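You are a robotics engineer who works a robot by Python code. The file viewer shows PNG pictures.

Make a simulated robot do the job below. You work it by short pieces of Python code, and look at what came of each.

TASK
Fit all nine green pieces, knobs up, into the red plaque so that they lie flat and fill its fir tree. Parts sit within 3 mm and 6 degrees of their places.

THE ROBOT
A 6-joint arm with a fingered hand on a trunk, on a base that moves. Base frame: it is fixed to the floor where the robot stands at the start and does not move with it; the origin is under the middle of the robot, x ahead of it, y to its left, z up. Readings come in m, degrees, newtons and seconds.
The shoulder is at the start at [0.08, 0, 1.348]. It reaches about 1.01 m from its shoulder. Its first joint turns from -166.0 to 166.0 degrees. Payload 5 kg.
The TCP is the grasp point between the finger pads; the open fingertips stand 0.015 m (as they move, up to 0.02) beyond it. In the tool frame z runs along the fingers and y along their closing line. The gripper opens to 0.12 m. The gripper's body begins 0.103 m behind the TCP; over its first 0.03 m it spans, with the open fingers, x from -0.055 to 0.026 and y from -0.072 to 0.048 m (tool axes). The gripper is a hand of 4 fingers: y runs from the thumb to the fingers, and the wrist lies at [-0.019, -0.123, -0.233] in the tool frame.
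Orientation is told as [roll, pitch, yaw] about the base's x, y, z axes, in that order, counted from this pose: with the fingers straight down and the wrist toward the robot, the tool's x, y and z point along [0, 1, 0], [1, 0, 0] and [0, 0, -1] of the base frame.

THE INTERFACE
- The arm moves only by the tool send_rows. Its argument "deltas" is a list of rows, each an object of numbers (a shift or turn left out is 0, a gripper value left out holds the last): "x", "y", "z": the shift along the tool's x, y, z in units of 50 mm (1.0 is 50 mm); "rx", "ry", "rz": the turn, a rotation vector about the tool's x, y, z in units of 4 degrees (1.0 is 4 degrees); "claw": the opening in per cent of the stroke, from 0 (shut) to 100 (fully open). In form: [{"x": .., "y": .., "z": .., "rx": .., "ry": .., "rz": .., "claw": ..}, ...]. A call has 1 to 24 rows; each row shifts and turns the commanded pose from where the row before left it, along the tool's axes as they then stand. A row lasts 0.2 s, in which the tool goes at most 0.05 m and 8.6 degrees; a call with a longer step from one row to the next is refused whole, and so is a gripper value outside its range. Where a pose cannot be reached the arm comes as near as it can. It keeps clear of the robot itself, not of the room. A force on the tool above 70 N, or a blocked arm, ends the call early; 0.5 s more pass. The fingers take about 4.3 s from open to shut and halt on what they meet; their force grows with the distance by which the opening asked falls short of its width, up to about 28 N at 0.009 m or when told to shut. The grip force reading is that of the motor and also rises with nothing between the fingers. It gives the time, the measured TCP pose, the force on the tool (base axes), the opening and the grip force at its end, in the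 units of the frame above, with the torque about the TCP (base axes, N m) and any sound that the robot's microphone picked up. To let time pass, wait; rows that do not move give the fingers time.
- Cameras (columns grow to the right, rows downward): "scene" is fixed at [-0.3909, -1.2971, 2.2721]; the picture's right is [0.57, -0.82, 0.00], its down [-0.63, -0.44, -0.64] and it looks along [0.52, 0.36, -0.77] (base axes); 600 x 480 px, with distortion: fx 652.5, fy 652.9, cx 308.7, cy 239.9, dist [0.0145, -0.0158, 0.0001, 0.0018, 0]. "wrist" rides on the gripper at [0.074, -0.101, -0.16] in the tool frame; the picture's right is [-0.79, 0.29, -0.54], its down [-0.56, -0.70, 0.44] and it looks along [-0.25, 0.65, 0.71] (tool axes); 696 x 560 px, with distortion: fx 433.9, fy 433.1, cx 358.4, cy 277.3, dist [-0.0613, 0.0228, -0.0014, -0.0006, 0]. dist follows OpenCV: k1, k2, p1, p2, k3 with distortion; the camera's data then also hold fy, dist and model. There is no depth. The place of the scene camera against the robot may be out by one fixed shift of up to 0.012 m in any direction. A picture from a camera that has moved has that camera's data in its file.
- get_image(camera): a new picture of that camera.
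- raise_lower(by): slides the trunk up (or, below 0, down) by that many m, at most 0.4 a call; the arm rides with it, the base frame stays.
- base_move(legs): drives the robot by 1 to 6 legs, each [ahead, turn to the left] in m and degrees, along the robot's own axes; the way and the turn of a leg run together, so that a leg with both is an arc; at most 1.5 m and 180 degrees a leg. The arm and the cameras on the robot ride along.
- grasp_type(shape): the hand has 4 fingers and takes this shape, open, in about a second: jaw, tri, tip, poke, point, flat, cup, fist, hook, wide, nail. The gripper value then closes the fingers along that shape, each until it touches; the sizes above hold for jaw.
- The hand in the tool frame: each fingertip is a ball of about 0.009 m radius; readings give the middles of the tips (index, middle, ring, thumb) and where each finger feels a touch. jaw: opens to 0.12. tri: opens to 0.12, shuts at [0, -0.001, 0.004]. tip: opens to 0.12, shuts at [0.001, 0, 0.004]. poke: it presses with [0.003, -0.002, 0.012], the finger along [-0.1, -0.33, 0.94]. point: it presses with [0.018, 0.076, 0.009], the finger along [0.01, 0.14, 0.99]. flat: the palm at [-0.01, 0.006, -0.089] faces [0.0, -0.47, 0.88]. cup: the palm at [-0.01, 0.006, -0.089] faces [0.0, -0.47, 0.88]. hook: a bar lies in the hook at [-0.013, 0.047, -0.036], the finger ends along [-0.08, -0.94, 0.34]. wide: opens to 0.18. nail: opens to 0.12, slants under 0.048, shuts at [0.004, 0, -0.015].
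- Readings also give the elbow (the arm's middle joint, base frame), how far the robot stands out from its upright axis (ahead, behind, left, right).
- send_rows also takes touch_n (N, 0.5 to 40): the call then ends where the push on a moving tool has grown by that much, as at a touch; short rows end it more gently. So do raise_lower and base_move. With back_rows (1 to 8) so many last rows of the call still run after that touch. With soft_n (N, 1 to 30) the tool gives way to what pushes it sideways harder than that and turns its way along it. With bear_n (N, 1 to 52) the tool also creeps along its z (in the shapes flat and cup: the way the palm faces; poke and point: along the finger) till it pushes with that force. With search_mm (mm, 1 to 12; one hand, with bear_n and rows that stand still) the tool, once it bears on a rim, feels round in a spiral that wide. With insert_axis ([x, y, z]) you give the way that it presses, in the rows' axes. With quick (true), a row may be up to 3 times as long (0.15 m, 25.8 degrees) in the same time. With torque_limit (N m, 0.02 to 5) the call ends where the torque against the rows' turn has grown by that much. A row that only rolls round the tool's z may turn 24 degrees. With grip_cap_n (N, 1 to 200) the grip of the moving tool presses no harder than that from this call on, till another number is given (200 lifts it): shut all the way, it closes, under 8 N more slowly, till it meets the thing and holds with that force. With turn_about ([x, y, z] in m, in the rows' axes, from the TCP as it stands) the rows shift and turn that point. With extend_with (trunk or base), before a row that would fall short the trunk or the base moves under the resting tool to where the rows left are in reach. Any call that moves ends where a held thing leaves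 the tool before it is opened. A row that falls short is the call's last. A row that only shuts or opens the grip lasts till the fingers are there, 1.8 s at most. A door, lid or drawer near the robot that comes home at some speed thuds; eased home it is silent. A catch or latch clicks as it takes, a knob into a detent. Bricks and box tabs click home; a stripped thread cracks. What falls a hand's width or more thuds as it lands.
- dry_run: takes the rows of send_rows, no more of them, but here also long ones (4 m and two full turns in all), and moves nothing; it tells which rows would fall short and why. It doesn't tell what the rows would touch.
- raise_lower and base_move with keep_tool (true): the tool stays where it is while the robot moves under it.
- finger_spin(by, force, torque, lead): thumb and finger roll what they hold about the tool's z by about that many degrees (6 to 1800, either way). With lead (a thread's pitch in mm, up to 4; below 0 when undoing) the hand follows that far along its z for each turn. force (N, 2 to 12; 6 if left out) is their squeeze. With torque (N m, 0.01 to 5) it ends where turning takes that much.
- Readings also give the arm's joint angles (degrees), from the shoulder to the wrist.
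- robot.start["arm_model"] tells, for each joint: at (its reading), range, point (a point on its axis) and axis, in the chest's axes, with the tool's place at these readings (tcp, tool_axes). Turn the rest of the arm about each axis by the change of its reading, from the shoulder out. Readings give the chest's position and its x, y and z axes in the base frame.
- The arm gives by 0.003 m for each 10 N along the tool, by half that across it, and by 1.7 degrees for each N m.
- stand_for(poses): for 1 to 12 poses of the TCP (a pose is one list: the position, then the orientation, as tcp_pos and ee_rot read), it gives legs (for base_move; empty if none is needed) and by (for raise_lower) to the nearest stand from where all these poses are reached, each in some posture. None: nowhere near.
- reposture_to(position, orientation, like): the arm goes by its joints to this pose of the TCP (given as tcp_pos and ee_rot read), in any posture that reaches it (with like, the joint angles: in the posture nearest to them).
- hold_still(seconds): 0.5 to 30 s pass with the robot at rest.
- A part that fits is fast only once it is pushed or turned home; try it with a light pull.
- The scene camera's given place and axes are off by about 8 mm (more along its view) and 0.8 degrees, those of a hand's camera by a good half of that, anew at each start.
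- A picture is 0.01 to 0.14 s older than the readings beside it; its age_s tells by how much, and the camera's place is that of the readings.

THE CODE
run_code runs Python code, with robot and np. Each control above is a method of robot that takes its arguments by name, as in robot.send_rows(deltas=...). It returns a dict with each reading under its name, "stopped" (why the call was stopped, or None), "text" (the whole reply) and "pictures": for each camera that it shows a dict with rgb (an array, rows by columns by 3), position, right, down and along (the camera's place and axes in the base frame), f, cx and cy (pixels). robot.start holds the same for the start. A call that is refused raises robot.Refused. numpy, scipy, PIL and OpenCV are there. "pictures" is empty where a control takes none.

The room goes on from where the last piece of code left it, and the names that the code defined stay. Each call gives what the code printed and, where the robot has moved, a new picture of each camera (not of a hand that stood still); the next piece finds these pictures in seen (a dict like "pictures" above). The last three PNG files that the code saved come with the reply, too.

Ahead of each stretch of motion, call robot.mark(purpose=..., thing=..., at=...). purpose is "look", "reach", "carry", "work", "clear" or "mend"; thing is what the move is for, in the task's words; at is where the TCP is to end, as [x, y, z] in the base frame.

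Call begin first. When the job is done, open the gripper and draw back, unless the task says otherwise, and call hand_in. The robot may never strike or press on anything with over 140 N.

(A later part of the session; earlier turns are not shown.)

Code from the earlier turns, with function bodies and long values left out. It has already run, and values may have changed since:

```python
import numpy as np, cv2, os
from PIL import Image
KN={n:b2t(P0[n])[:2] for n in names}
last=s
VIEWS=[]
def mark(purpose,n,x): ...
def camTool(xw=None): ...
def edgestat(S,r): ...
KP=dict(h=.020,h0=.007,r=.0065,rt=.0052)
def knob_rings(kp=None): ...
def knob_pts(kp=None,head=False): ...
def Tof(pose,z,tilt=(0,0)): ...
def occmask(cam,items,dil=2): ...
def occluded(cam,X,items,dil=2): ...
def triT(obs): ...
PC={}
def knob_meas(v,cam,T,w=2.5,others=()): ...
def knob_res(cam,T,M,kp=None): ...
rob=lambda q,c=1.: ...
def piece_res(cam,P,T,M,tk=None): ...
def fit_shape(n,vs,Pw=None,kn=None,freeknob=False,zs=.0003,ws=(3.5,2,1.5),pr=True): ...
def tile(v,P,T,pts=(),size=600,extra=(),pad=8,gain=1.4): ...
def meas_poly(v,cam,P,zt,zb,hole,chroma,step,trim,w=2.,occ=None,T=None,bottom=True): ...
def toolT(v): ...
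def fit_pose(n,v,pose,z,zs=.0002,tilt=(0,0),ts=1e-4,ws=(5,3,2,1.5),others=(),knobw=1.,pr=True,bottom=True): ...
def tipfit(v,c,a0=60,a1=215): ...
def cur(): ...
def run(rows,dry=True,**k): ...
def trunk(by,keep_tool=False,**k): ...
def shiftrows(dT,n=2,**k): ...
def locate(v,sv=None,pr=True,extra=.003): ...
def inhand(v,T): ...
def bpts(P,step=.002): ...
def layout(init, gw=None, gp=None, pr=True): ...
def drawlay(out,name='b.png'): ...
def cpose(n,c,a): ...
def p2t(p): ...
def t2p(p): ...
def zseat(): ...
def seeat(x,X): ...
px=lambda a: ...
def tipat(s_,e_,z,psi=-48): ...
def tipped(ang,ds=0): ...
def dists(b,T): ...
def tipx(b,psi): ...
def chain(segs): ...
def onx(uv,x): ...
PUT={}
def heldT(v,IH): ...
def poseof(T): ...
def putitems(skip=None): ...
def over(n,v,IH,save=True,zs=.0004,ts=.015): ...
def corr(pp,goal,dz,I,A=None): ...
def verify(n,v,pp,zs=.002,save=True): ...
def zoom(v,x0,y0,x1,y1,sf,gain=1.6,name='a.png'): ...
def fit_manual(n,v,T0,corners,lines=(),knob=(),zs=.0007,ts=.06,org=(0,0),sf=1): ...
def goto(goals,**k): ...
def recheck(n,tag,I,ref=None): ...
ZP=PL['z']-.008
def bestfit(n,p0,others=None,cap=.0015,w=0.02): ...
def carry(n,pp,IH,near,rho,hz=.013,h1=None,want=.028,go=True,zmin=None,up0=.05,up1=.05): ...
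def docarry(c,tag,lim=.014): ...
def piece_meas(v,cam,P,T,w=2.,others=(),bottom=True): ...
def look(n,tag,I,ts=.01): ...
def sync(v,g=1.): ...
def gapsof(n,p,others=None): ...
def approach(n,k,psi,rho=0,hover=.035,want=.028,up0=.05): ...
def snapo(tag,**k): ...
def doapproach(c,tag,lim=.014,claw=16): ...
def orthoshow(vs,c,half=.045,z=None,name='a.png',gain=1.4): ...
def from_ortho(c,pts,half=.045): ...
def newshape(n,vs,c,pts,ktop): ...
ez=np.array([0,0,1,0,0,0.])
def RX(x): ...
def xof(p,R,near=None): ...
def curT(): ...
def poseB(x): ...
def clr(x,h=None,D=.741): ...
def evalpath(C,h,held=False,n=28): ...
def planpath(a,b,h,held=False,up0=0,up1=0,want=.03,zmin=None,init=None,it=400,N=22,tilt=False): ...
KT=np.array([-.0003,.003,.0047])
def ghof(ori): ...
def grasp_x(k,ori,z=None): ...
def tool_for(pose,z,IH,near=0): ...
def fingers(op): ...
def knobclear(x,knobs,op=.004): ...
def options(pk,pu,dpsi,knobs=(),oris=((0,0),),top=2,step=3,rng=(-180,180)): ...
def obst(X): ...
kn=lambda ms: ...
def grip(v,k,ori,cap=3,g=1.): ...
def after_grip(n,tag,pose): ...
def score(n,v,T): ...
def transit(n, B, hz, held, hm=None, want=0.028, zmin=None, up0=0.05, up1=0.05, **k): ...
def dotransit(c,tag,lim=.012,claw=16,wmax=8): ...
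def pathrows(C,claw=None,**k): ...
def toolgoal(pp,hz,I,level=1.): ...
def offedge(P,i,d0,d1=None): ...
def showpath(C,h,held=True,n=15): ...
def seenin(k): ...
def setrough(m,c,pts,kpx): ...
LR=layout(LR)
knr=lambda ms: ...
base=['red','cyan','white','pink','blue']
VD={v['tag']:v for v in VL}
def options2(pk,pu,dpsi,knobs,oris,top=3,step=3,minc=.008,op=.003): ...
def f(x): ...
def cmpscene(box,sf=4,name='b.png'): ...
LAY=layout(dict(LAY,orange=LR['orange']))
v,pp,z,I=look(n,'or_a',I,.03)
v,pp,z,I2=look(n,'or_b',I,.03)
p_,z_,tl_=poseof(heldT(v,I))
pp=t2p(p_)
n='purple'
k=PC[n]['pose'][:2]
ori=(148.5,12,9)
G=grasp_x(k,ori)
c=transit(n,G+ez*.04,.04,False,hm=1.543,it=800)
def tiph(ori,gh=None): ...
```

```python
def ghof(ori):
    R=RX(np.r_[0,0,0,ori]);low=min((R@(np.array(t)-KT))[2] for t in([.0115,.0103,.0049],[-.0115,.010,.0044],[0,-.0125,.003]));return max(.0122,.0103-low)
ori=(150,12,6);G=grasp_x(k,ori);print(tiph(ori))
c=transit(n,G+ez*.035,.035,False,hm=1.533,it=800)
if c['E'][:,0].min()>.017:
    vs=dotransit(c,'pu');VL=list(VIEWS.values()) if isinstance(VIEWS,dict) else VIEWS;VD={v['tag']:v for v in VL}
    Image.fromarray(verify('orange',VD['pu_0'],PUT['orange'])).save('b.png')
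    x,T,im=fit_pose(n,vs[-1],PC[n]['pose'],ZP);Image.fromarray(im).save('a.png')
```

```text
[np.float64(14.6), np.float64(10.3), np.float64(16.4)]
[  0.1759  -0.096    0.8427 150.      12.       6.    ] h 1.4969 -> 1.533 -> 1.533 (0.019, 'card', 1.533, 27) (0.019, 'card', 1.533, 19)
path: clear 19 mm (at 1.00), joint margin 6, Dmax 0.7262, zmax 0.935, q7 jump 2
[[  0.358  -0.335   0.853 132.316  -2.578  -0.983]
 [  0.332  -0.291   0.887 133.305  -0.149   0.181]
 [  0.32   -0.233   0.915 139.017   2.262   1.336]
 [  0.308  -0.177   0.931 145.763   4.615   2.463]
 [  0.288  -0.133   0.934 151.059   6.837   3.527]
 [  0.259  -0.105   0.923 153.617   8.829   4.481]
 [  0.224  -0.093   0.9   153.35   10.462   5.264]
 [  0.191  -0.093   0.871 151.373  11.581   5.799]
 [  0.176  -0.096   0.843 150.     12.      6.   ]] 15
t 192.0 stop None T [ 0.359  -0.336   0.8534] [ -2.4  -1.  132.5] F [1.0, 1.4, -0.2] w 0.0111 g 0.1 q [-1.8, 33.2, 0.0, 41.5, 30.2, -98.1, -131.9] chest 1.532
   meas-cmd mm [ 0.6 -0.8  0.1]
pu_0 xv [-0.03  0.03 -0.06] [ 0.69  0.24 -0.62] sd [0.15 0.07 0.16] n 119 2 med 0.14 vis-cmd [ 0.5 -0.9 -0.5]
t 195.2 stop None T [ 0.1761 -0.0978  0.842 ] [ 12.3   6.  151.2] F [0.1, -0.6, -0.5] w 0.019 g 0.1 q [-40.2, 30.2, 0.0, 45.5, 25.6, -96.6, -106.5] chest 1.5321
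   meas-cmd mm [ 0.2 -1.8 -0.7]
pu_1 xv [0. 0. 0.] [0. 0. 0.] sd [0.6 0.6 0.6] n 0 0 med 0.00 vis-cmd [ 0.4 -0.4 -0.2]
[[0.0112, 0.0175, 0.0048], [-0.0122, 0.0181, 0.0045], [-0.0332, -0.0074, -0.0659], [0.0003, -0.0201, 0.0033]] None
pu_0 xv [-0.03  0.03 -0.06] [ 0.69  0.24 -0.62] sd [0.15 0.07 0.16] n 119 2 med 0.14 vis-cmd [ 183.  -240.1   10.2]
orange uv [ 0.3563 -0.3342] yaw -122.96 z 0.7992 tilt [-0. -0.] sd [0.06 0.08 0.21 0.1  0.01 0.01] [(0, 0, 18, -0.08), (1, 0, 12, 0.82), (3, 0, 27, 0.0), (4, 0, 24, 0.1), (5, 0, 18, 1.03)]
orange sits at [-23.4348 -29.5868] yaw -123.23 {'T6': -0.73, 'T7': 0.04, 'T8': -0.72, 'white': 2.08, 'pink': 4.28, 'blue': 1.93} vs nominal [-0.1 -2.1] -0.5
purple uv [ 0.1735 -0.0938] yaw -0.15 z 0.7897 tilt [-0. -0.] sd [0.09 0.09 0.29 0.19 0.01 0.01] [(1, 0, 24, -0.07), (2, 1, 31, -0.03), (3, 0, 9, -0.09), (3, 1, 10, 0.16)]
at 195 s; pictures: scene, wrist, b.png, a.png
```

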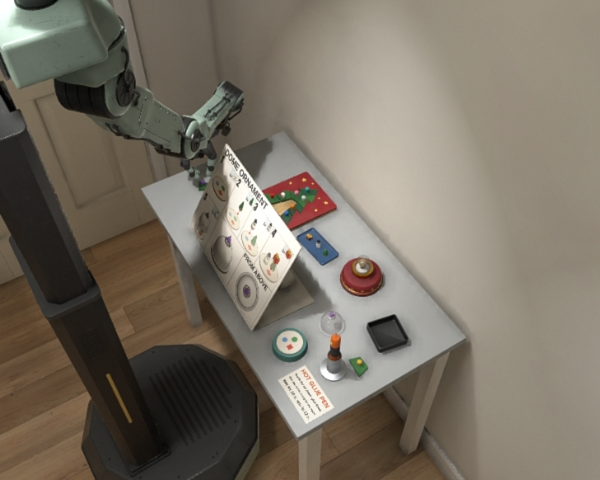

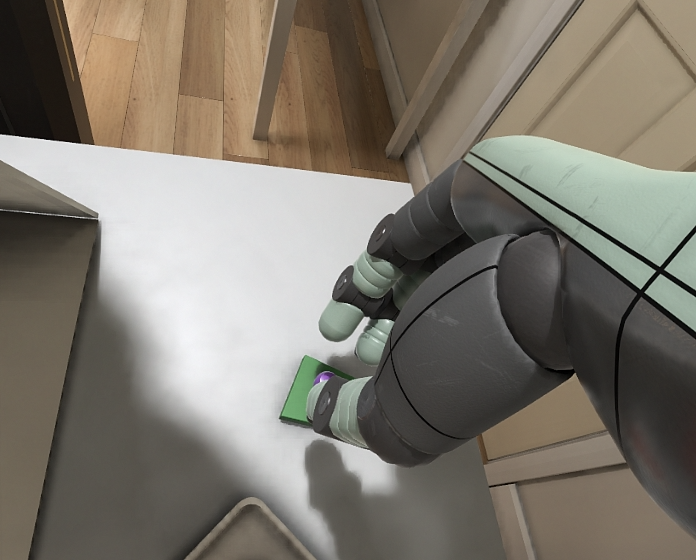

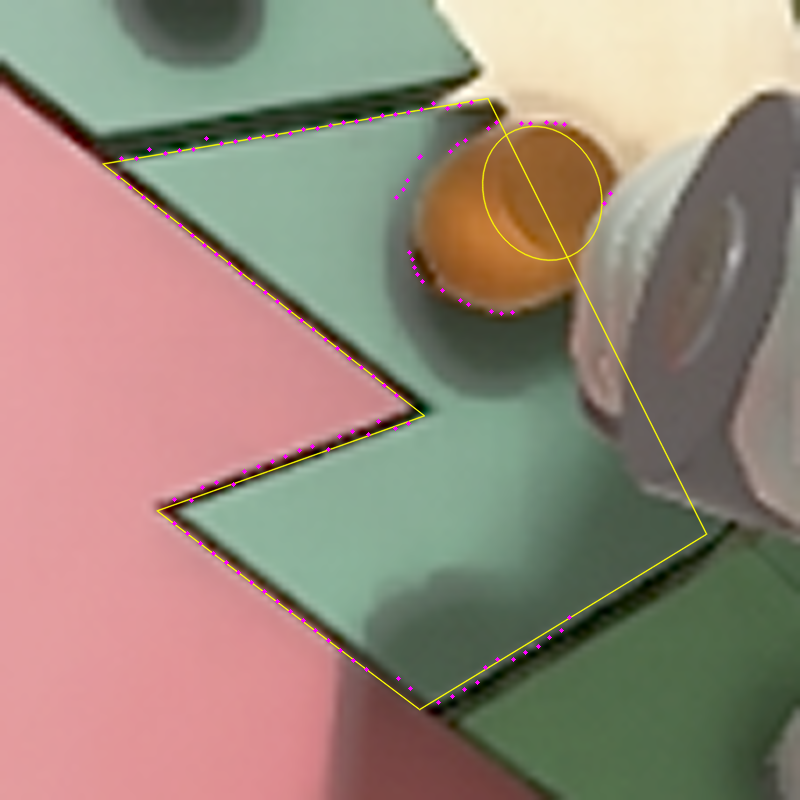

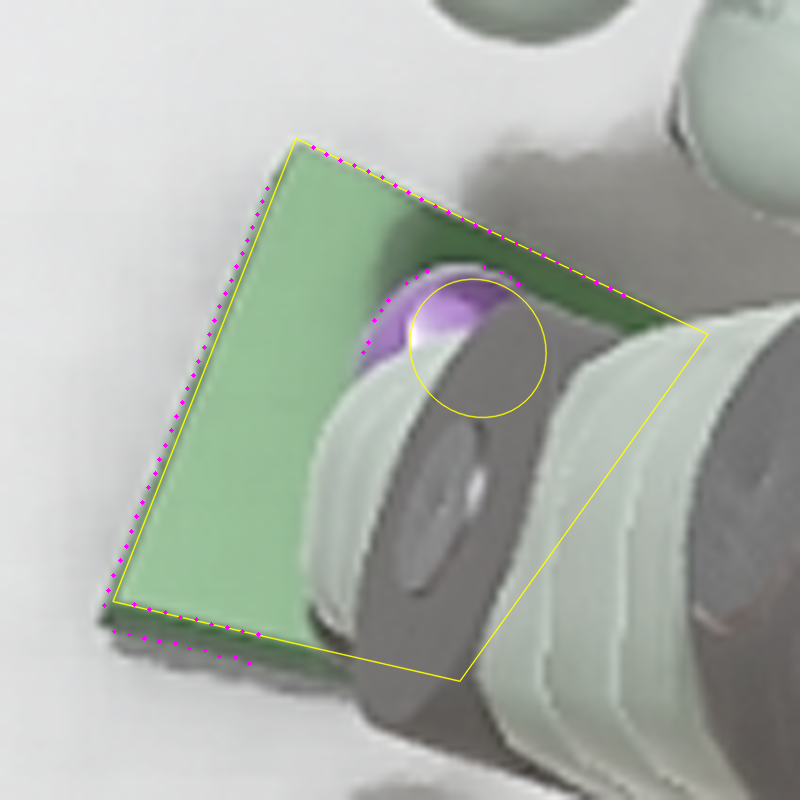

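```python
PUT['orange']=np.array([-.0229,-.028,np.radians(-122.6)])
k=x[:2]+[0,.0002];grip(vs[-1],k,ori,g=.8);v,IH=after_grip(n,'pu_g',x[:3])
```

```text
clear 0.019135065467548132 D 0.7429606830280862 jm 18.65411225355066 move [-0.0002  0.0022 -0.0349  0.0833 -0.1126 -0.1677]
t 197.9 stop None T [ 0.1771 -0.0948  0.8084] [ 12.3   6.  151.2] F [0.3, 1.2, 0.6] w 0.0031 g 2.8 q [-40.4, 35.8, 0.0, 28.7, 25.6, -86.4, -111.2] chest 1.532
   meas-cmd mm [ 1.  -0.6  0.7]
[[0.0116, 0.0108, 0.0057], [-0.0127, 0.0097, 0.0039], [-0.0334, -0.0077, -0.0706], [-0.0002, -0.0134, 0.0043]] [[0.0062, 0.0059, 0.0043], [-0.0059, 0.0043, 0.006], None, [0.001, -0.005, 0.0031]]
pu_g xv [0. 0. 0.] [0. 0. 0.] sd [0.6 0.6 0.6] n 0 0 med 0.00 vis-cmd [-0.2 -1.6  0.7]
purple uv [ 0.1737 -0.0955] yaw -0.21 z 0.7897 tilt [-0.2 -0.5] sd [0.18 0.13 0.53 0.4  0.61 0.6 ] [(2, 1, 25, -0.0), (3, 0, 8, -0.11), (3, 1, 10, 0.17)]
in hand [-0.0031  0.004   0.0181]
at 198 s; pictures: scene, wrist, a.png
```

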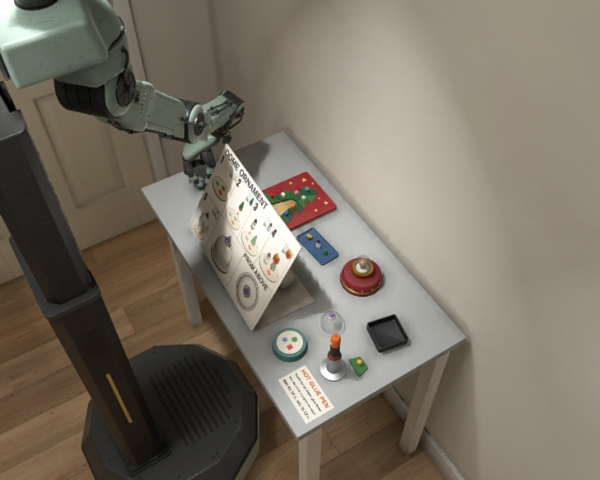

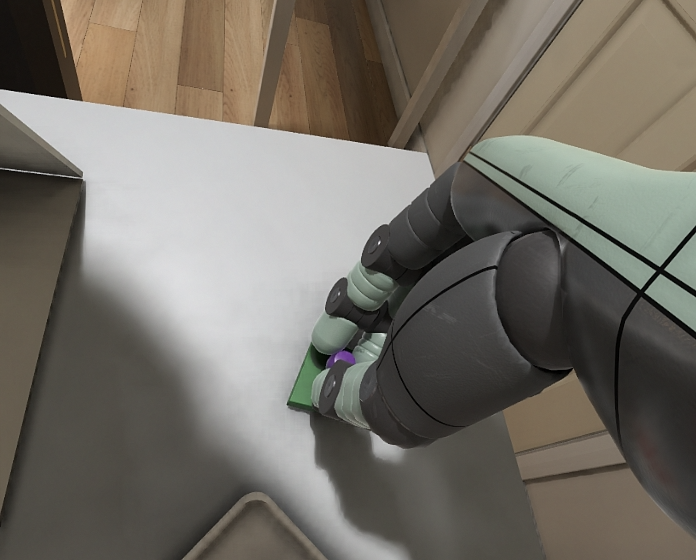

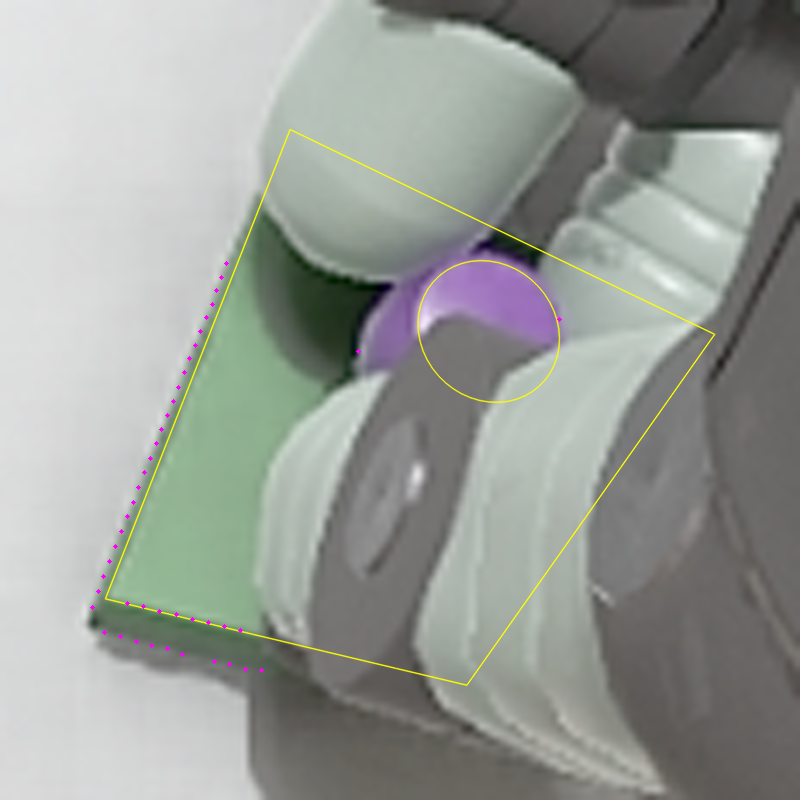

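```python
sync(v,.6);IN=bestfit(n,LAY[n]+[-.005,0,0],cap=.002)
B=tool_for(p2t(IN),zseat()+.013,IH,185);print(knobclear(tool_for(p2t(IN),zseat(),IH,185),knr(base+['cream','orange']),0),knobclear(tool_for(p2t(LAY[n]),zseat(),IH,185),knr(base+['cream','orange']),0))
c=transit(n,B,.013,True,it=1000,up0=.06,want=.024);showpath(c['C'],c['hm'],n=15)
```

```text
purple best gap 2.00 shift [-0.56 -0.06] turn 0.5 {'red': 3.17, 'blue': 2.7, 'cream': 2.0, 'orange': 2.0}
0.0028667721200281993 0.0009221655543801416
[  0.3565  -0.3031   0.8309 184.8079  12.3076   5.8328] h 1.532 -> 1.532 -> 1.4659735839519605 (0.027, 'card', 1.466, 9) (0.0225, 'card', 1.466, 5)
path: clear 20 mm (at 0.00), joint margin 5, Dmax 0.7425, zmax 0.958, q7 jump 2
[[  0.176  -0.095   0.808 149.949  12.132   6.19 ]
 [  0.188  -0.088   0.855 149.774  12.137   6.18 ]
 [  0.214  -0.079   0.912 149.849  12.15    6.153]
 [  0.241  -0.079   0.95  150.934  12.17    6.113]
 [  0.264  -0.095   0.957 153.6    12.194   6.064]
 [  0.281  -0.131   0.933 158.225  12.221   6.009]
 [  0.295  -0.184   0.893 165.     12.249   5.952]
 [  0.316  -0.245   0.867 173.924  12.278   5.892]
 [  0.357  -0.303   0.897 184.808  12.308   5.833]] 16
[  0.176  -0.095   0.808 149.949  12.132   6.19 ] [ -40.   35.    0.   30.   26.  -87. -111.] 20 card 28 50 toad
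[  0.18   -0.092   0.832 149.869  12.133   6.187] [ -40.   33.    0.   39.   26.  -93. -108.] 24 card 22 55 toad
[  0.191  -0.087   0.864 149.749  12.138   6.177] [ -40.   33.    0.   45.   26.  -98. -106.] 36 card 17 72 toad
[  0.206  -0.081   0.897 149.754  12.146   6.162] [ -39.   34.    0.   49.   26. -103. -104.] 60 card 12 94 toad
[  0.222  -0.077   0.925 150.027  12.155   6.142] [ -39.   36.    0.   50.   26. -106. -103.] 86 card 9 113 toad
[  0.238  -0.078   0.946 150.694  12.167   6.119] [ -38.   38.    0.   50.   26. -109. -104.] 98 card 6 129 toad
[  0.252  -0.083   0.957 151.857  12.18    6.093] [ -37.   39.    0.   49.   25. -110. -106.] 104 card 5 134 card
[  0.264  -0.095   0.957 153.6    12.194   6.064] [ -35.   40.    0.   47.   24. -110. -109.] 99 wall 5 127 card
[  0.274  -0.113   0.946 155.986  12.209   6.033] [ -34.   41.    0.   44.   22. -110. -114.] 90 wall 5 115 card
[  0.283  -0.138   0.928 159.059  12.225   6.001] [ -32.   41.    0.   41.   20. -109. -120.] 78 card 6 100 card
[  0.291  -0.167   0.905 162.842  12.241   5.968] [ -30.   41.    0.   37.   16. -107. -127.] 52 card 8 83 toad
[  0.3    -0.201   0.883 167.335  12.257   5.935] [ -28.   41.    0.   33.   13. -104. -134.] 28 card 11 73 card
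[  0.312  -0.236   0.869 172.523  12.274   5.901] [ -26.   41.    0.   29.    9. -103. -142.] 32 card 12 79 card
[  0.33   -0.271   0.87  178.367  12.291   5.867] [ -23.   41.    0.   31.    4. -104. -150.] 51 card 11 98 card
[  0.357  -0.303   0.897 184.808  12.308   5.833] [ -21.   40.    0.   37.   -1. -110. -159.] 38 wall 5 133 card
at 198 s; pictures: none, as the robot has not moved
```

```python
A=curT();c['h1']=1.470;Be=B+ez*(c['hm']-c['h1'])
M1=A+(B-A)*.15;M1[:3]=[.24,-.06,.91];M2=A+(B-A)*.55;M2[:3]=[.35,-.15,.893]
C=[A,A+ez*.07,M1,M2,Be];showpath(C,c['hm']);E=evalpath(C,c['hm'],True,70);print(E[:,0].min(),E[:,1].min(),E[:,2].max())
xe=tool_for(p2t(LAY[n]+[.002,0,0]),zseat(),IH,185);showpath([B,xe],c['h1'],n=2)
```

```text
[  0.176  -0.095   0.808 149.949  12.132   6.19 ] [ -40.   35.    0.   30.   26.  -87. -111.] 20 card 28 50 toad
[  0.178  -0.094   0.827 150.114  12.132   6.189] [ -40.   33.    0.   38.   26.  -92. -109.] 22 card 23 54 toad
[  0.183  -0.093   0.843 150.626  12.135   6.184] [ -40.   32.    0.   42.   25.  -95. -108.] 27 card 20 59 toad
[  0.193  -0.091   0.857 151.505  12.139   6.174] [ -40.   33.    0.   43.   25.  -98. -108.] 35 card 17 65 toad
[  0.205  -0.091   0.869 152.766  12.146   6.162] [ -39.   35.    0.   42.   24.  -99. -109.] 47 card 16 70 toad
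[  0.22   -0.094   0.878 154.416  12.154   6.145] [ -38.   37.    0.   39.   23. -100. -112.] 56 toad 15 68 toad
[  0.236  -0.099   0.885 156.456  12.164   6.124] [ -37.   40.    0.   36.   22. -100. -115.] 59 toad 15 65 toad
[  0.255  -0.109   0.89  158.882  12.177   6.099] [ -36.   43.    0.   30.   20.  -99. -119.] 63 toad 16 65 toad
[  0.274  -0.122   0.894 161.68   12.191   6.07 ] [ -34.   47.    0.   23.   18.  -97. -124.] 62 toad 18 67 toad
[  0.293  -0.14    0.895 164.833  12.207   6.038] None -1000 reach -99 70 toad
[  0.311  -0.163   0.896 168.315  12.224   6.002] None -1000 reach -99 80 toad
[  0.328  -0.191   0.895 172.095  12.243   5.963] None -1000 reach -99 98 toad
[  0.342  -0.224   0.894 176.135  12.264   5.922] None -1000 reach -99 116 card
[  0.352  -0.261   0.893 180.389  12.285   5.878] [ -23.   47.    0.   23.    3. -103. -152.] 36 wall 12 126 card
[  0.357  -0.303   0.893 184.808  12.308   5.833] [ -21.   41.    0.   35.   -1. -109. -159.] 38 wall 6 132 card
0.0 0.0 0.7570618906662573
[  0.357  -0.303   0.831 184.808  12.308   5.833] [ -21.   41.    0.   35.   -1. -109. -159.] 27 card 6 111 card
[  0.364  -0.303   0.818 184.262  12.308   5.833] [ -20.   47.    0.   20.   -1. -100. -159.] 30 wall 13 115 card
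at 198 s; pictures: none, as the robot has not moved
```

```python
c['h1']=1.463;Be=B+ez*(c['hm']-c['h1'])
M1[:3]=[.25,-.06,.935];M2[:3]=[.295,-.165,.895]
C=[A,A+ez*.07,M1,M2,Be];showpath(C,c['hm']);E=evalpath(C,c['hm'],True,70);print(E[:,0].min(),E[:,1].min(),E[:,2].max())
showpath([B,xe],c['h1'],n=2)
```

```text
[  0.176  -0.095   0.808 149.949  12.132   6.19 ] [ -40.   35.    0.   30.   26.  -87. -111.] 20 card 28 50 toad
[  0.178  -0.094   0.828 150.114  12.132   6.189] [ -40.   33.    0.   38.   26.  -92. -109.] 22 card 23 54 toad
[  0.184  -0.093   0.846 150.626  12.135   6.184] [ -40.   32.    0.   43.   25.  -96. -108.] 27 card 19 60 toad
[  0.193  -0.092   0.862 151.505  12.139   6.174] [ -40.   33.    0.   44.   25.  -99. -108.] 35 card 16 68 toad
[  0.204  -0.092   0.875 152.766  12.146   6.162] [ -39.   34.    0.   45.   25. -101. -109.] 47 card 14 75 toad
[  0.216  -0.096   0.886 154.416  12.154   6.145] [ -38.   35.    0.   44.   24. -102. -111.] 61 card 13 75 toad
[  0.23   -0.102   0.895 156.456  12.164   6.124] [ -37.   37.    0.   43.   23. -104. -113.] 68 toad 11 75 toad
[  0.245  -0.112   0.901 158.882  12.177   6.099] [ -36.   38.    0.   41.   21. -105. -117.] 72 toad 10 75 toad
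[  0.26   -0.127   0.904 161.68   12.191   6.07 ] [ -35.   40.    0.   39.   19. -106. -121.] 73 toad 9 77 toad
[  0.275  -0.146   0.905 164.833  12.207   6.038] [ -33.   41.    0.   38.   17. -107. -126.] 64 card 8 78 toad
[  0.291  -0.17    0.905 168.315  12.224   6.002] [ -31.   41.    0.   36.   14. -108. -131.] 46 card 7 83 toad
[  0.307  -0.197   0.903 172.095  12.243   5.963] [ -29.   41.    0.   36.   11. -108. -137.] 33 card 7 87 card
[  0.323  -0.229   0.901 176.135  12.264   5.922] [ -26.   41.    0.   36.    7. -109. -144.] 43 card 6 101 card
[  0.339  -0.265   0.9   180.389  12.285   5.878] [ -24.   40.    0.   37.    3. -110. -151.] 48 wall 5 117 card
[  0.357  -0.303   0.9   184.808  12.308   5.833] [ -21.   40.    0.   38.   -1. -111. -159.] 38 wall 4 134 card
0.02013674594587743 3.952558023495873 0.7421436509561312
[  0.357  -0.303   0.831 184.808  12.308   5.833] [ -21.   40.    0.   38.   -1. -111. -159.] 19 card 4 111 card
[  0.364  -0.303   0.818 184.262  12.308   5.833] [ -20.   45.    0.   26.   -1. -104. -159.] 30 wall 11 115 card
at 198 s; pictures: none, as the robot has not moved
```

```python
c['h1']=1.4655;C[-1]=B+ez*(c['hm']-c['h1']);c.update(C=C,E=evalpath(C,c['hm'],True,70))
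vs=dotransit(c,'puc',lim=.019);pp,z,I=over(n,vs[-1],IH,ts=.04)
```

```text
t 200.8 stop None T [ 0.3578 -0.302   0.8957] [  12.1    5.6 -174.1] F [-0.1, -0.7, -0.8] w 0.0057 g 2.8 q [-20.5, 40.5, 0.0, 36.1, -0.9, -109.8, -159.4] chest 1.5321
   meas-cmd mm [ 1.3  1.1 -1.7]
t 202.2 stop None T [ 0.3565 -0.3025  0.8302] [  12.2    5.6 -174.1] F [0.3, -0.2, -1.8] w 0.0057 g 3.0 q [-20.6, 40.6, 0.0, 35.7, -0.9, -109.5, -159.2] chest 1.4668
   meas-cmd mm [-0.   0.6 -0.7]
[[0.0116, 0.0108, 0.0057], [-0.0127, 0.0097, 0.0039], [-0.0329, -0.0077, -0.0726], [-0.0002, -0.0129, 0.0031]] [[0.0069, 0.0056, 0.0034], [-0.0061, 0.005, 0.0066], None, [0.0025, -0.0041, 0.0019]]
puc_2 xv [ 0.02 -0.05  0.01] [0.42 0.59 0.9 ] sd [0.09 0.09 0.09] n 89 3 med 0.10 vis-cmd [ 1.3  0.9 -0.8]
purple uv [ 0.3568 -0.3036] yaw 32.75 z 0.8114 tilt [ 0.4 -1.8] sd [0.18 0.24 0.5  0.4  1.99 1.09] [(2, 1, 26, -0.0), (3, 0, 7, -0.06), (3, 1, 14, 0.07)]
in plaque [-22.7979   1.026 ] yaw 32.48 height 12.2 gaps {'red': 1.67, 'blue': 3.38, 'cream': 0.61, 'orange': 2.13} | slip [ 0.47 -1.    0.2 ] [1.5 0.2 2. ]
at 202 s; pictures: scene, wrist, a.png
```

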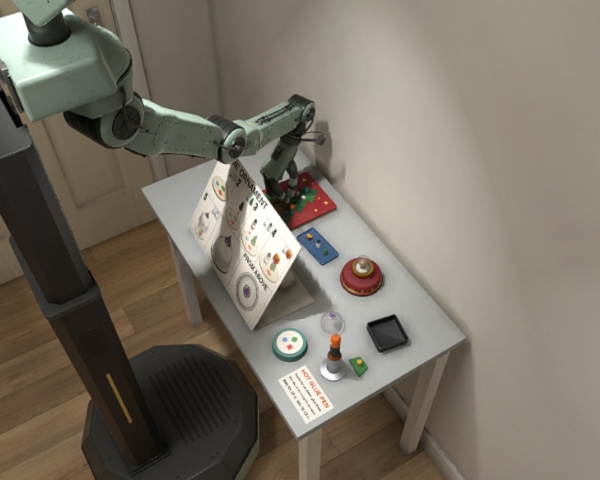

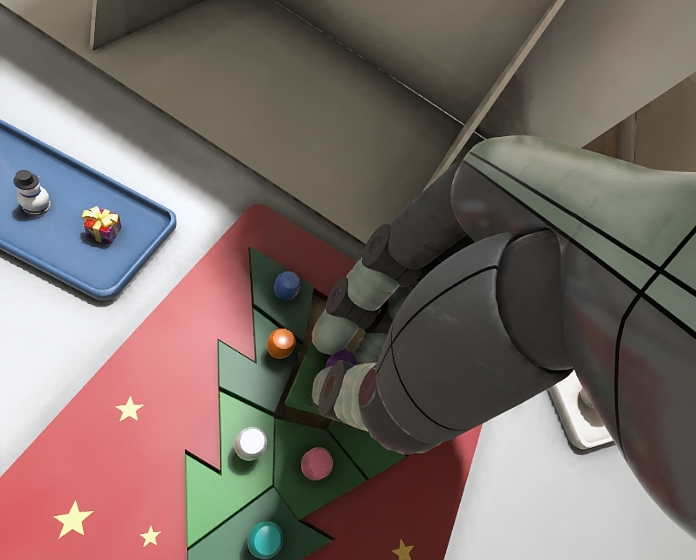

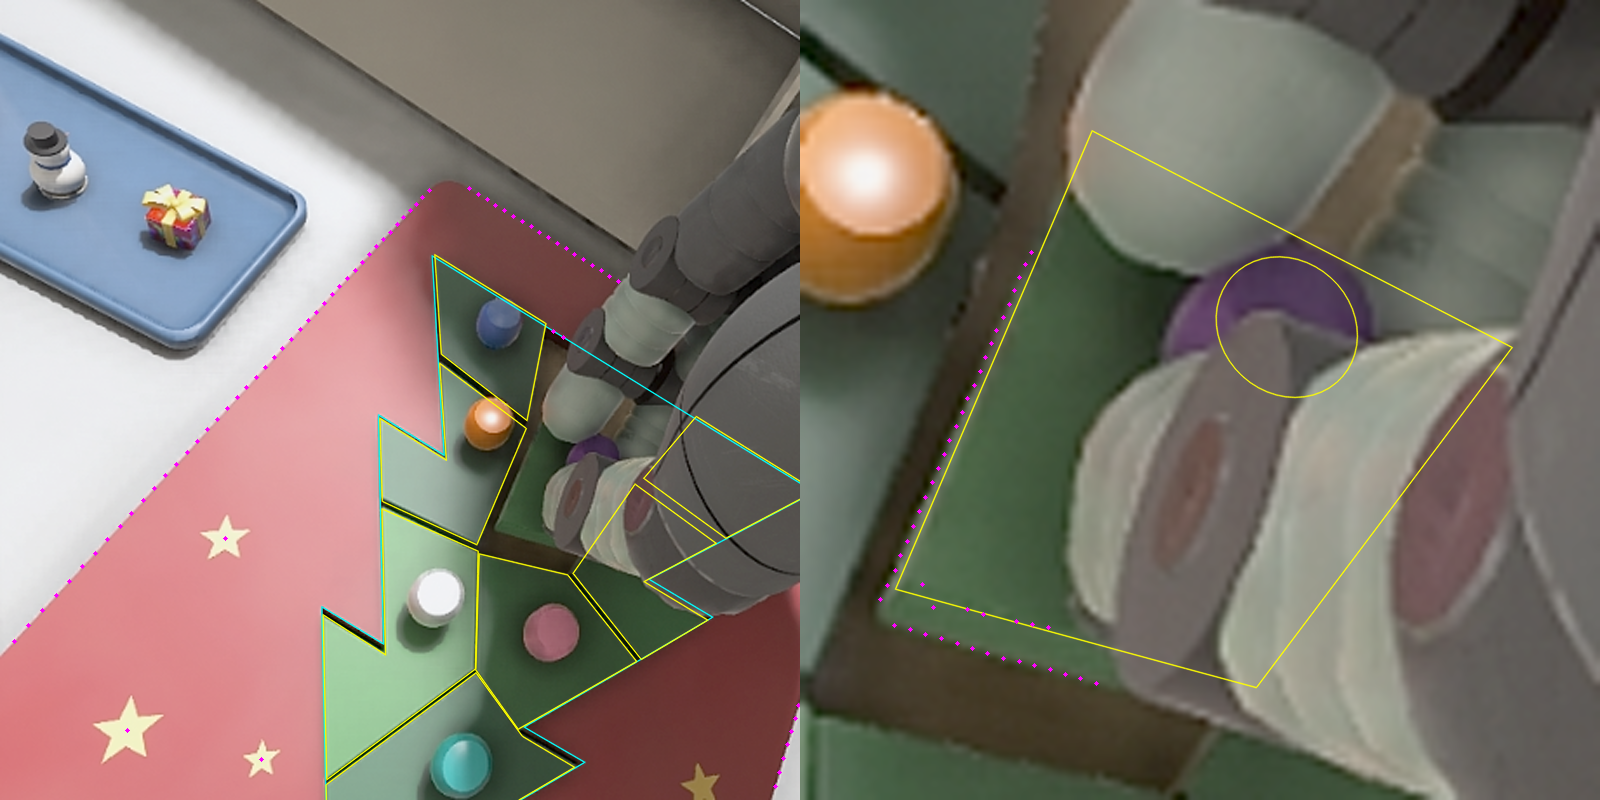

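```python
sync(vs[-1],.8)
goto([(toolgoal(IN,.0095,I,.3),.003),(toolgoal(IN,.0015,I,.3),.003)],touch_n=3)
v,pp,z,I2=look(n,'pu_in',I,.03)
```

```text
t 204.1 stop None T [ 0.3547 -0.3011  0.8194] [  12.2    5.1 -172.2] F [0.3, -0.8, 0.7] w 0.0039 g 3.5 q [-21.0, 42.0, 0.0, 30.8, -1.7, -106.6, -160.6] chest 1.4668
   meas-cmd mm [-0.9  1.6  0.1]
[[0.0052, 0.0059, 0.0034], [-0.0058, 0.0046, 0.0059], None, [0.0011, -0.0055, 0.0028]]
pu_in xv [ 0.07 -0.04 -0.05] [ 1.56  0.77 -0.13] sd [0.1  0.09 0.08] n 84 2 med 0.11 vis-cmd [-0.5  0.1 -0.3]
purple uv [ 0.3534 -0.3039] yaw 34.14 z 0.8004 tilt [-1.1 -0.9] sd [0.16 0.17 0.57 0.2  1.22 0.89] [(2, 1, 21, 0.05), (3, 0, 9, 0.07), (3, 1, 13, -0.03)]
in plaque [-26.1361   0.8068] yaw 33.88 height 1.3 gaps {'red': 2.87, 'blue': 3.29, 'cream': 1.73, 'orange': 2.57} | slip [-0.22  0.44 -0.09] [-0.6  1.4  0.2]
at 204 s; pictures: scene, wrist, a.png
```

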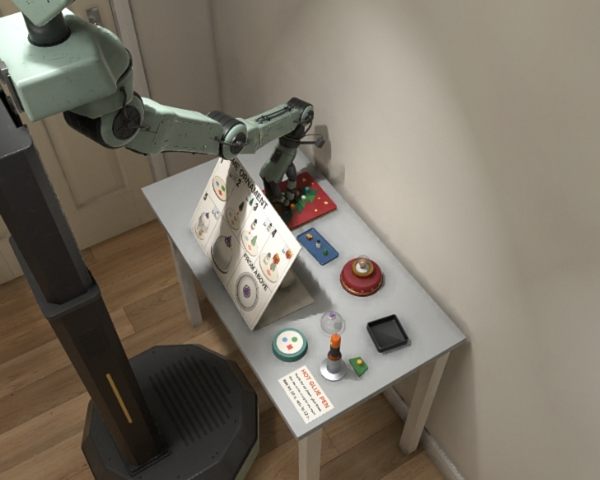

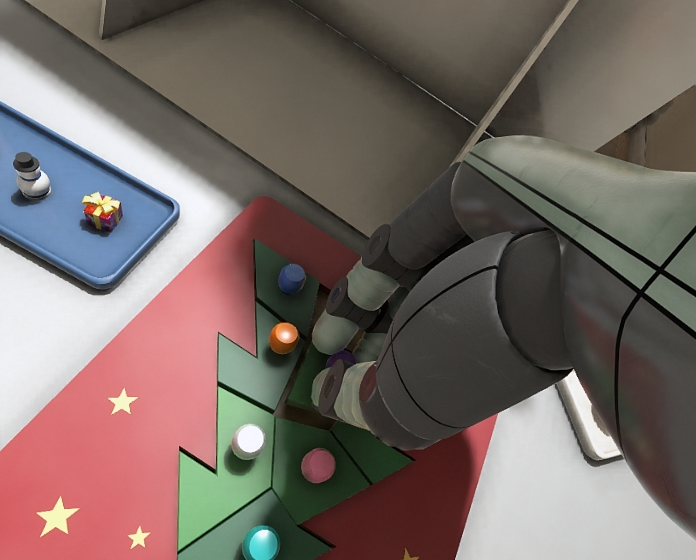

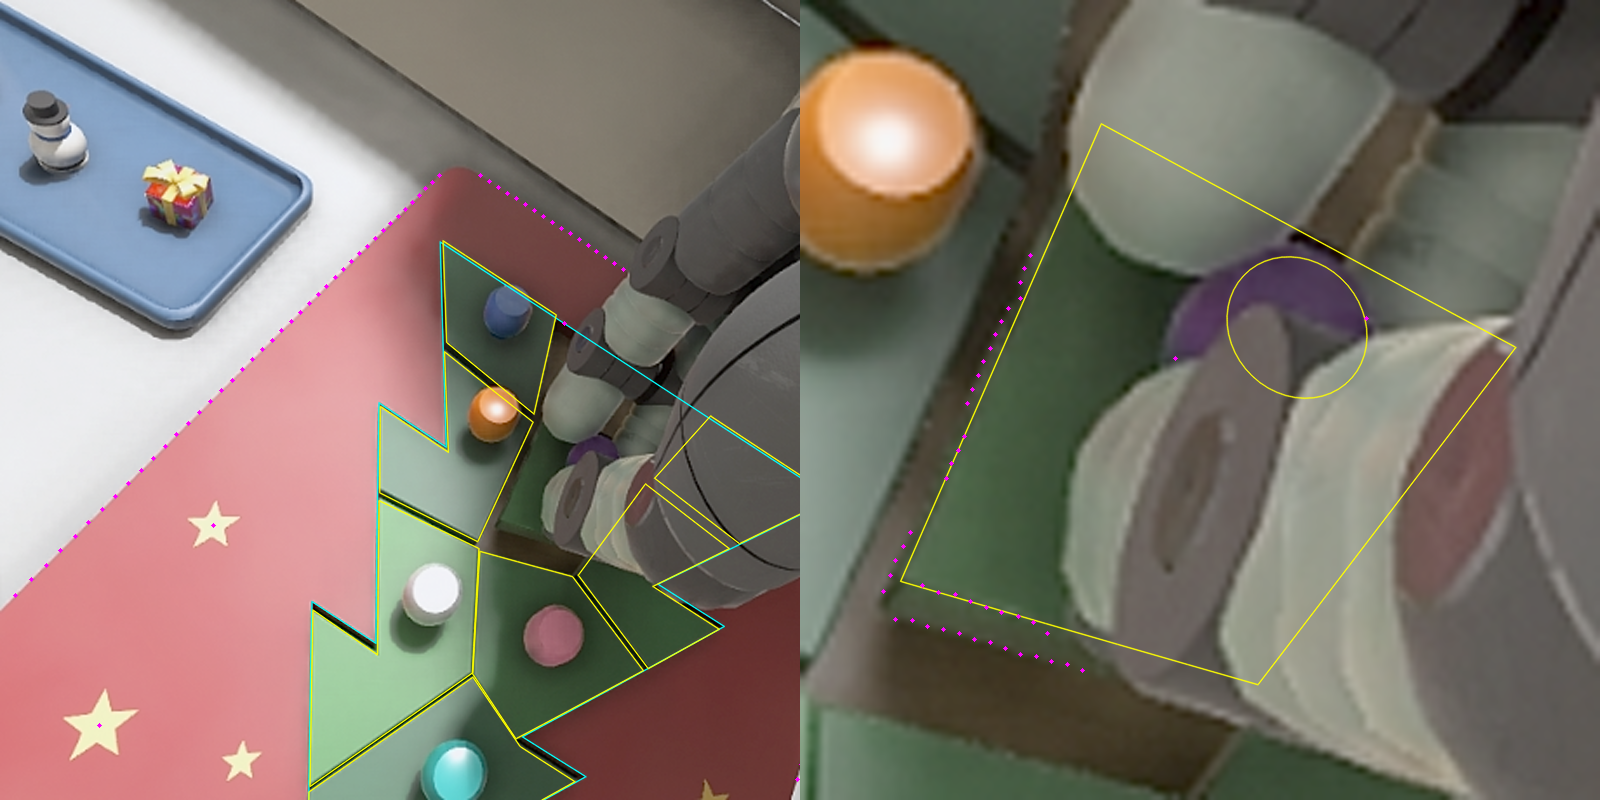

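```python
I=I2;sync(v,.6);HOME=LAY[n]+[.0013,0,0];print(HOME,gapsof(n,HOME))
goto([(toolgoal(HOME,.0005,I,.3),.003)],touch_n=3)
v,pp,z,I2=look(n,'pu_home',I,.02);p_,z_,tl_=poseof(heldT(v,I));print(t2p(p_),(z_-zseat())*1000,gapsof(n,t2p(p_)))
```

```text
[-0.0182  0.0005  0.5893] {'red': 4.31, 'white': 0.76, 'pink': 1.12, 'blue': 4.02, 'cream': 0.76, 'orange': 1.16}
t 205.6 stop None T [ 0.3634 -0.3024  0.8174] [  11.9    4.8 -172.3] F [0.0, -0.3, 0.5] w 0.0038 g 2.9 q [-20.6, 46.6, 0.0, 21.3, -1.5, -101.9, -161.0] chest 1.4668
   meas-cmd mm [ 0.4  0.5 -0.9]
[[0.0063, 0.0061, 0.0042], [-0.0058, 0.0048, 0.0056], None, [0.0009, -0.0052, 0.0027]]
pu_home xv [ 0.05 -0.08  0.05] [ 1.01  0.53 -0.27] sd [0.06 0.08 0.08] n 96 3 med 0.10 vis-cmd [ 0.   0.5 -0.4]
purple uv [ 0.3611 -0.3036] yaw 34.27 z 0.7993 tilt [-0.9 -0.6] sd [0.23 0.14 0.65 0.2  0.96 1.12] [(2, 1, 23, 0.01), (3, 0, 9, 0.05)]
in plaque [-18.4808   1.0123] yaw 34.01 height 0.1 gaps {'red': 3.82, 'white': 1.28, 'pink': 1.18, 'blue': 4.15, 'cream': 0.4, 'orange': 1.6} | slip [-0.01  0.21 -0.03] [ 0.1 -0.  -0.1]
[-0.0183  0.001   0.5915] 0.1244176705280653 {'red': 4.01, 'white': 1.13, 'pink': 1.01, 'blue': 4.31, 'cream': 0.32, 'orange': 1.61}
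at 206 s; pictures: scene, wrist, a.png
```

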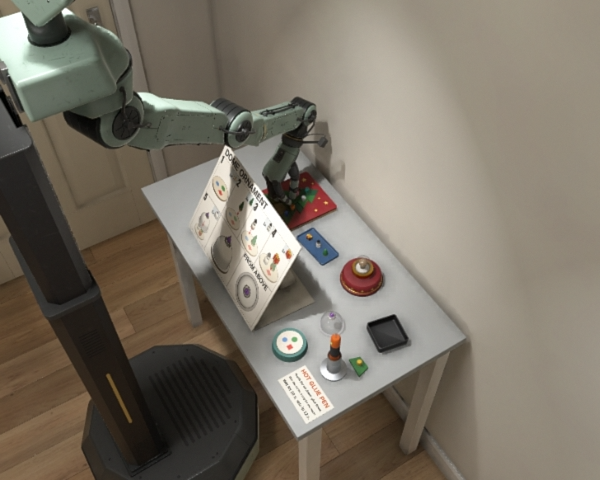

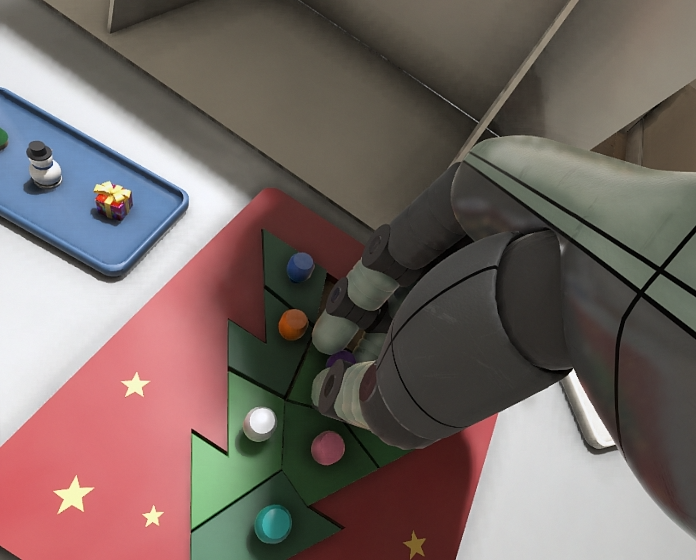

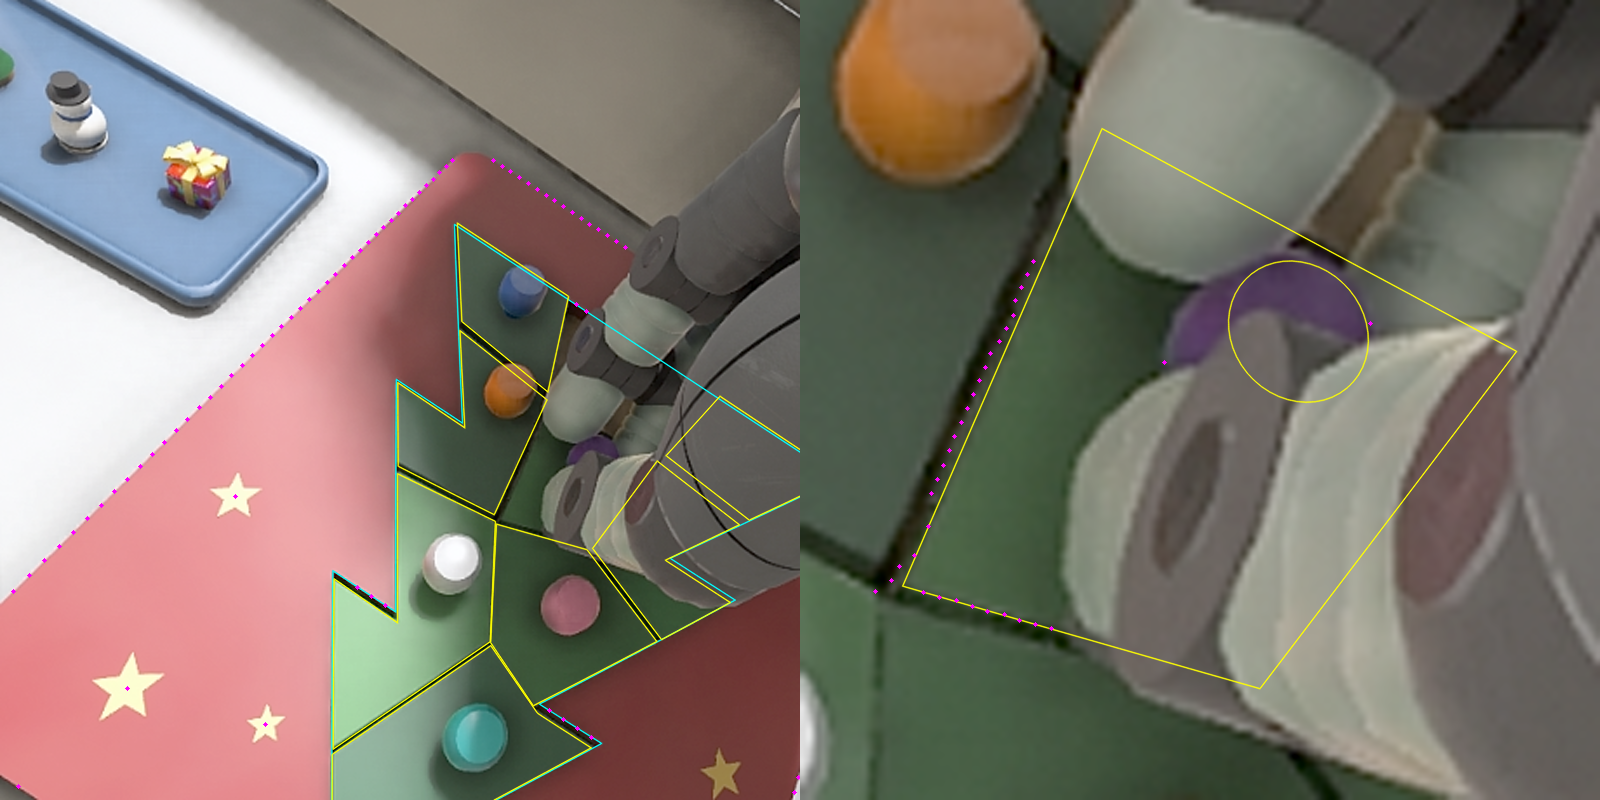

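```python
mark('clear',n,curT()+ez*.08);run([dict(claw=9)],dry=False);PUT[n]=pp;print(last['fingertips'],last.get('touch'))
LR['yellow']=np.array([-.052,-.002,np.radians(5)]);others=base+['cream','orange','purple']
options2(KN['yellow']+[.002,-.001],p2t(LR['yellow'])[:2],5,knr(others),[(r,p) for r in(-14,-11,-8,-5) for p in(0,3,6)],top=3,step=3)
```

```text
t 207.1 stop None T [ 0.3631 -0.3025  0.817 ] [  11.9    4.7 -172.3] F [0.4, 0.9, 0.0] w 0.0099 g 0.0 q [-20.6, 46.6, 0.0, 21.3, -1.5, -101.9, -161.0] chest 1.4668
   meas-cmd mm [ 0.   0.3 -1.3]
[[0.0116, 0.0137, 0.0055], [-0.0112, 0.0145, 0.0052], [-0.033, -0.008, -0.0659], [-0.0002, -0.0158, 0.0037]] None
(7.0, 23, (-14, 0), -108, -103, (0.0228, 'tray', 1.555, 32), (0.0321, 'card', 1.512, 13), 85, 127)
(7.3, 21, (-14, 0), -111, -106, (0.0211, 'tray', 1.554, 29), (0.0326, 'card', 1.508, 12), 88, 129)
(6.8, 21, (-14, 0), -105, -100, (0.0213, 'card', 1.555, 36), (0.0307, 'card', 1.517, 14), 82, 125)
(6.7, 26, (-14, 3), -105, -100, (0.0255, 'tray', 1.555, 36), (0.0379, 'card', 1.531, 17), 79, 125)
(6.5, 26, (-14, 3), -102, -97, (0.0263, 'card', 1.555, 39), (0.0372, 'card', 1.535, 18), 76, 123)
(6.9, 24, (-14, 3), -108, -103, (0.0239, 'tray', 1.555, 33), (0.0389, 'card', 1.527, 16), 83, 127)
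(6.6, 27, (-14, 6), -105, -100, (0.0267, 'tray', 1.555, 36), (0.0447, 'card', 1.545, 20), 77, 125)
(6.4, 27, (-14, 6), -102, -97, (0.0271, 'pen', 1.555, 38), (0.0442, 'card', 1.548, 21), 74, 123)
(6.3, 26, (-14, 6), -99, -94, (0.0264, 'pen', 1.555, 41), (0.0426, 'card', 1.552, 22), 71, 121)
(6.7, 19, (-11, 0), -117, -112, (0.0189, 'tray', 1.553, 29), (0.0342, 'card', 1.511, 12), 94, 136)
(7.3, 19, (-11, 0), -114, -109, (0.0193, 'pen', 1.555, 32), (0.0334, 'card', 1.516, 13), 91, 134)
(7.6, 19, (-11, 0), -111, -106, (0.0192, 'pen', 1.555, 35), (0.0321, 'card', 1.52, 15), 88, 132)
(6.9, 21, (-11, 3), -105, -100, (0.0206, 'pen', 1.555, 42), (0.0374, 'card', 1.544, 20), 79, 128)
(7.7, 20, (-11, 3), -117, -112, (0.0196, 'pen', 1.555, 29), (0.0412, 'card', 1.528, 16), 91, 136)
(7.9, 20, (-11, 3), -114, -109, (0.0198, 'pen', 1.555, 33), (0.0401, 'card', 1.532, 17), 88, 134)
(7.5, 22, (-11, 6), -111, -106, (0.0216, 'pen', 1.555, 37), (0.0461, 'card', 1.551, 21), 82, 131)
(8.0, 21, (-11, 6), -114, -109, (0.0209, 'pen', 1.555, 34), (0.0466, 'card', 1.547, 20), 85, 133)
(7.1, 21, (-11, 6), -108, -103, (0.0212, 'pen', 1.555, 39), (0.0447, 'card', 1.554, 22), 79, 129)
(6.3, 13, (-8, 0), -120, -115, (0.0131, 'pen', 1.555, 31), (0.0341, 'card', 1.517, 14), 97, 141)
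(6.8, 13, (-8, 0), -117, -112, (0.0129, 'pen', 1.555, 35), (0.0329, 'card', 1.522, 15), 94, 139)
(7.5, 13, (-8, 0), -114, -109, (0.0127, 'pen', 1.555, 38), (0.0319, 'card', 1.526, 16), 91, 137)
(7.8, 14, (-8, 3), -111, -106, (0.0136, 'pen', 1.555, 42), (0.0377, 'card', 1.547, 20), 85, 134)
(7.5, 14, (-8, 3), -108, -103, (0.014, 'pen', 1.555, 44), (0.0361, 'card', 1.551, 22), 82, 132)
(6.9, 13, (-8, 3), -123, -118, (0.0126, 'pen', 1.555, 30), (0.0409, 'card', 1.532, 16), 97, 143)
(8.2, 15, (-8, 6), -114, -109, (0.0146, 'pen', 1.555, 40), (0.0412, 'card', 1.555, 21), 85, 136)
(7.8, 15, (-8, 6), -111, -106, (0.0146, 'pen', 1.555, 42), (0.0368, 'card', 1.555, 21), 82, 133)
(8.8, 14, (-8, 6), -117, -112, (0.0139, 'pen', 1.555, 38), (0.0422, 'card', 1.555, 22), 88, 138)
(8.6, 8, (-5, 6), -114, -109, (0.0082, 'pen', 1.555, 44), (0.0301, 'card', 1.555, 21), 85, 137)
at 207 s; pictures: scene, wrist
```

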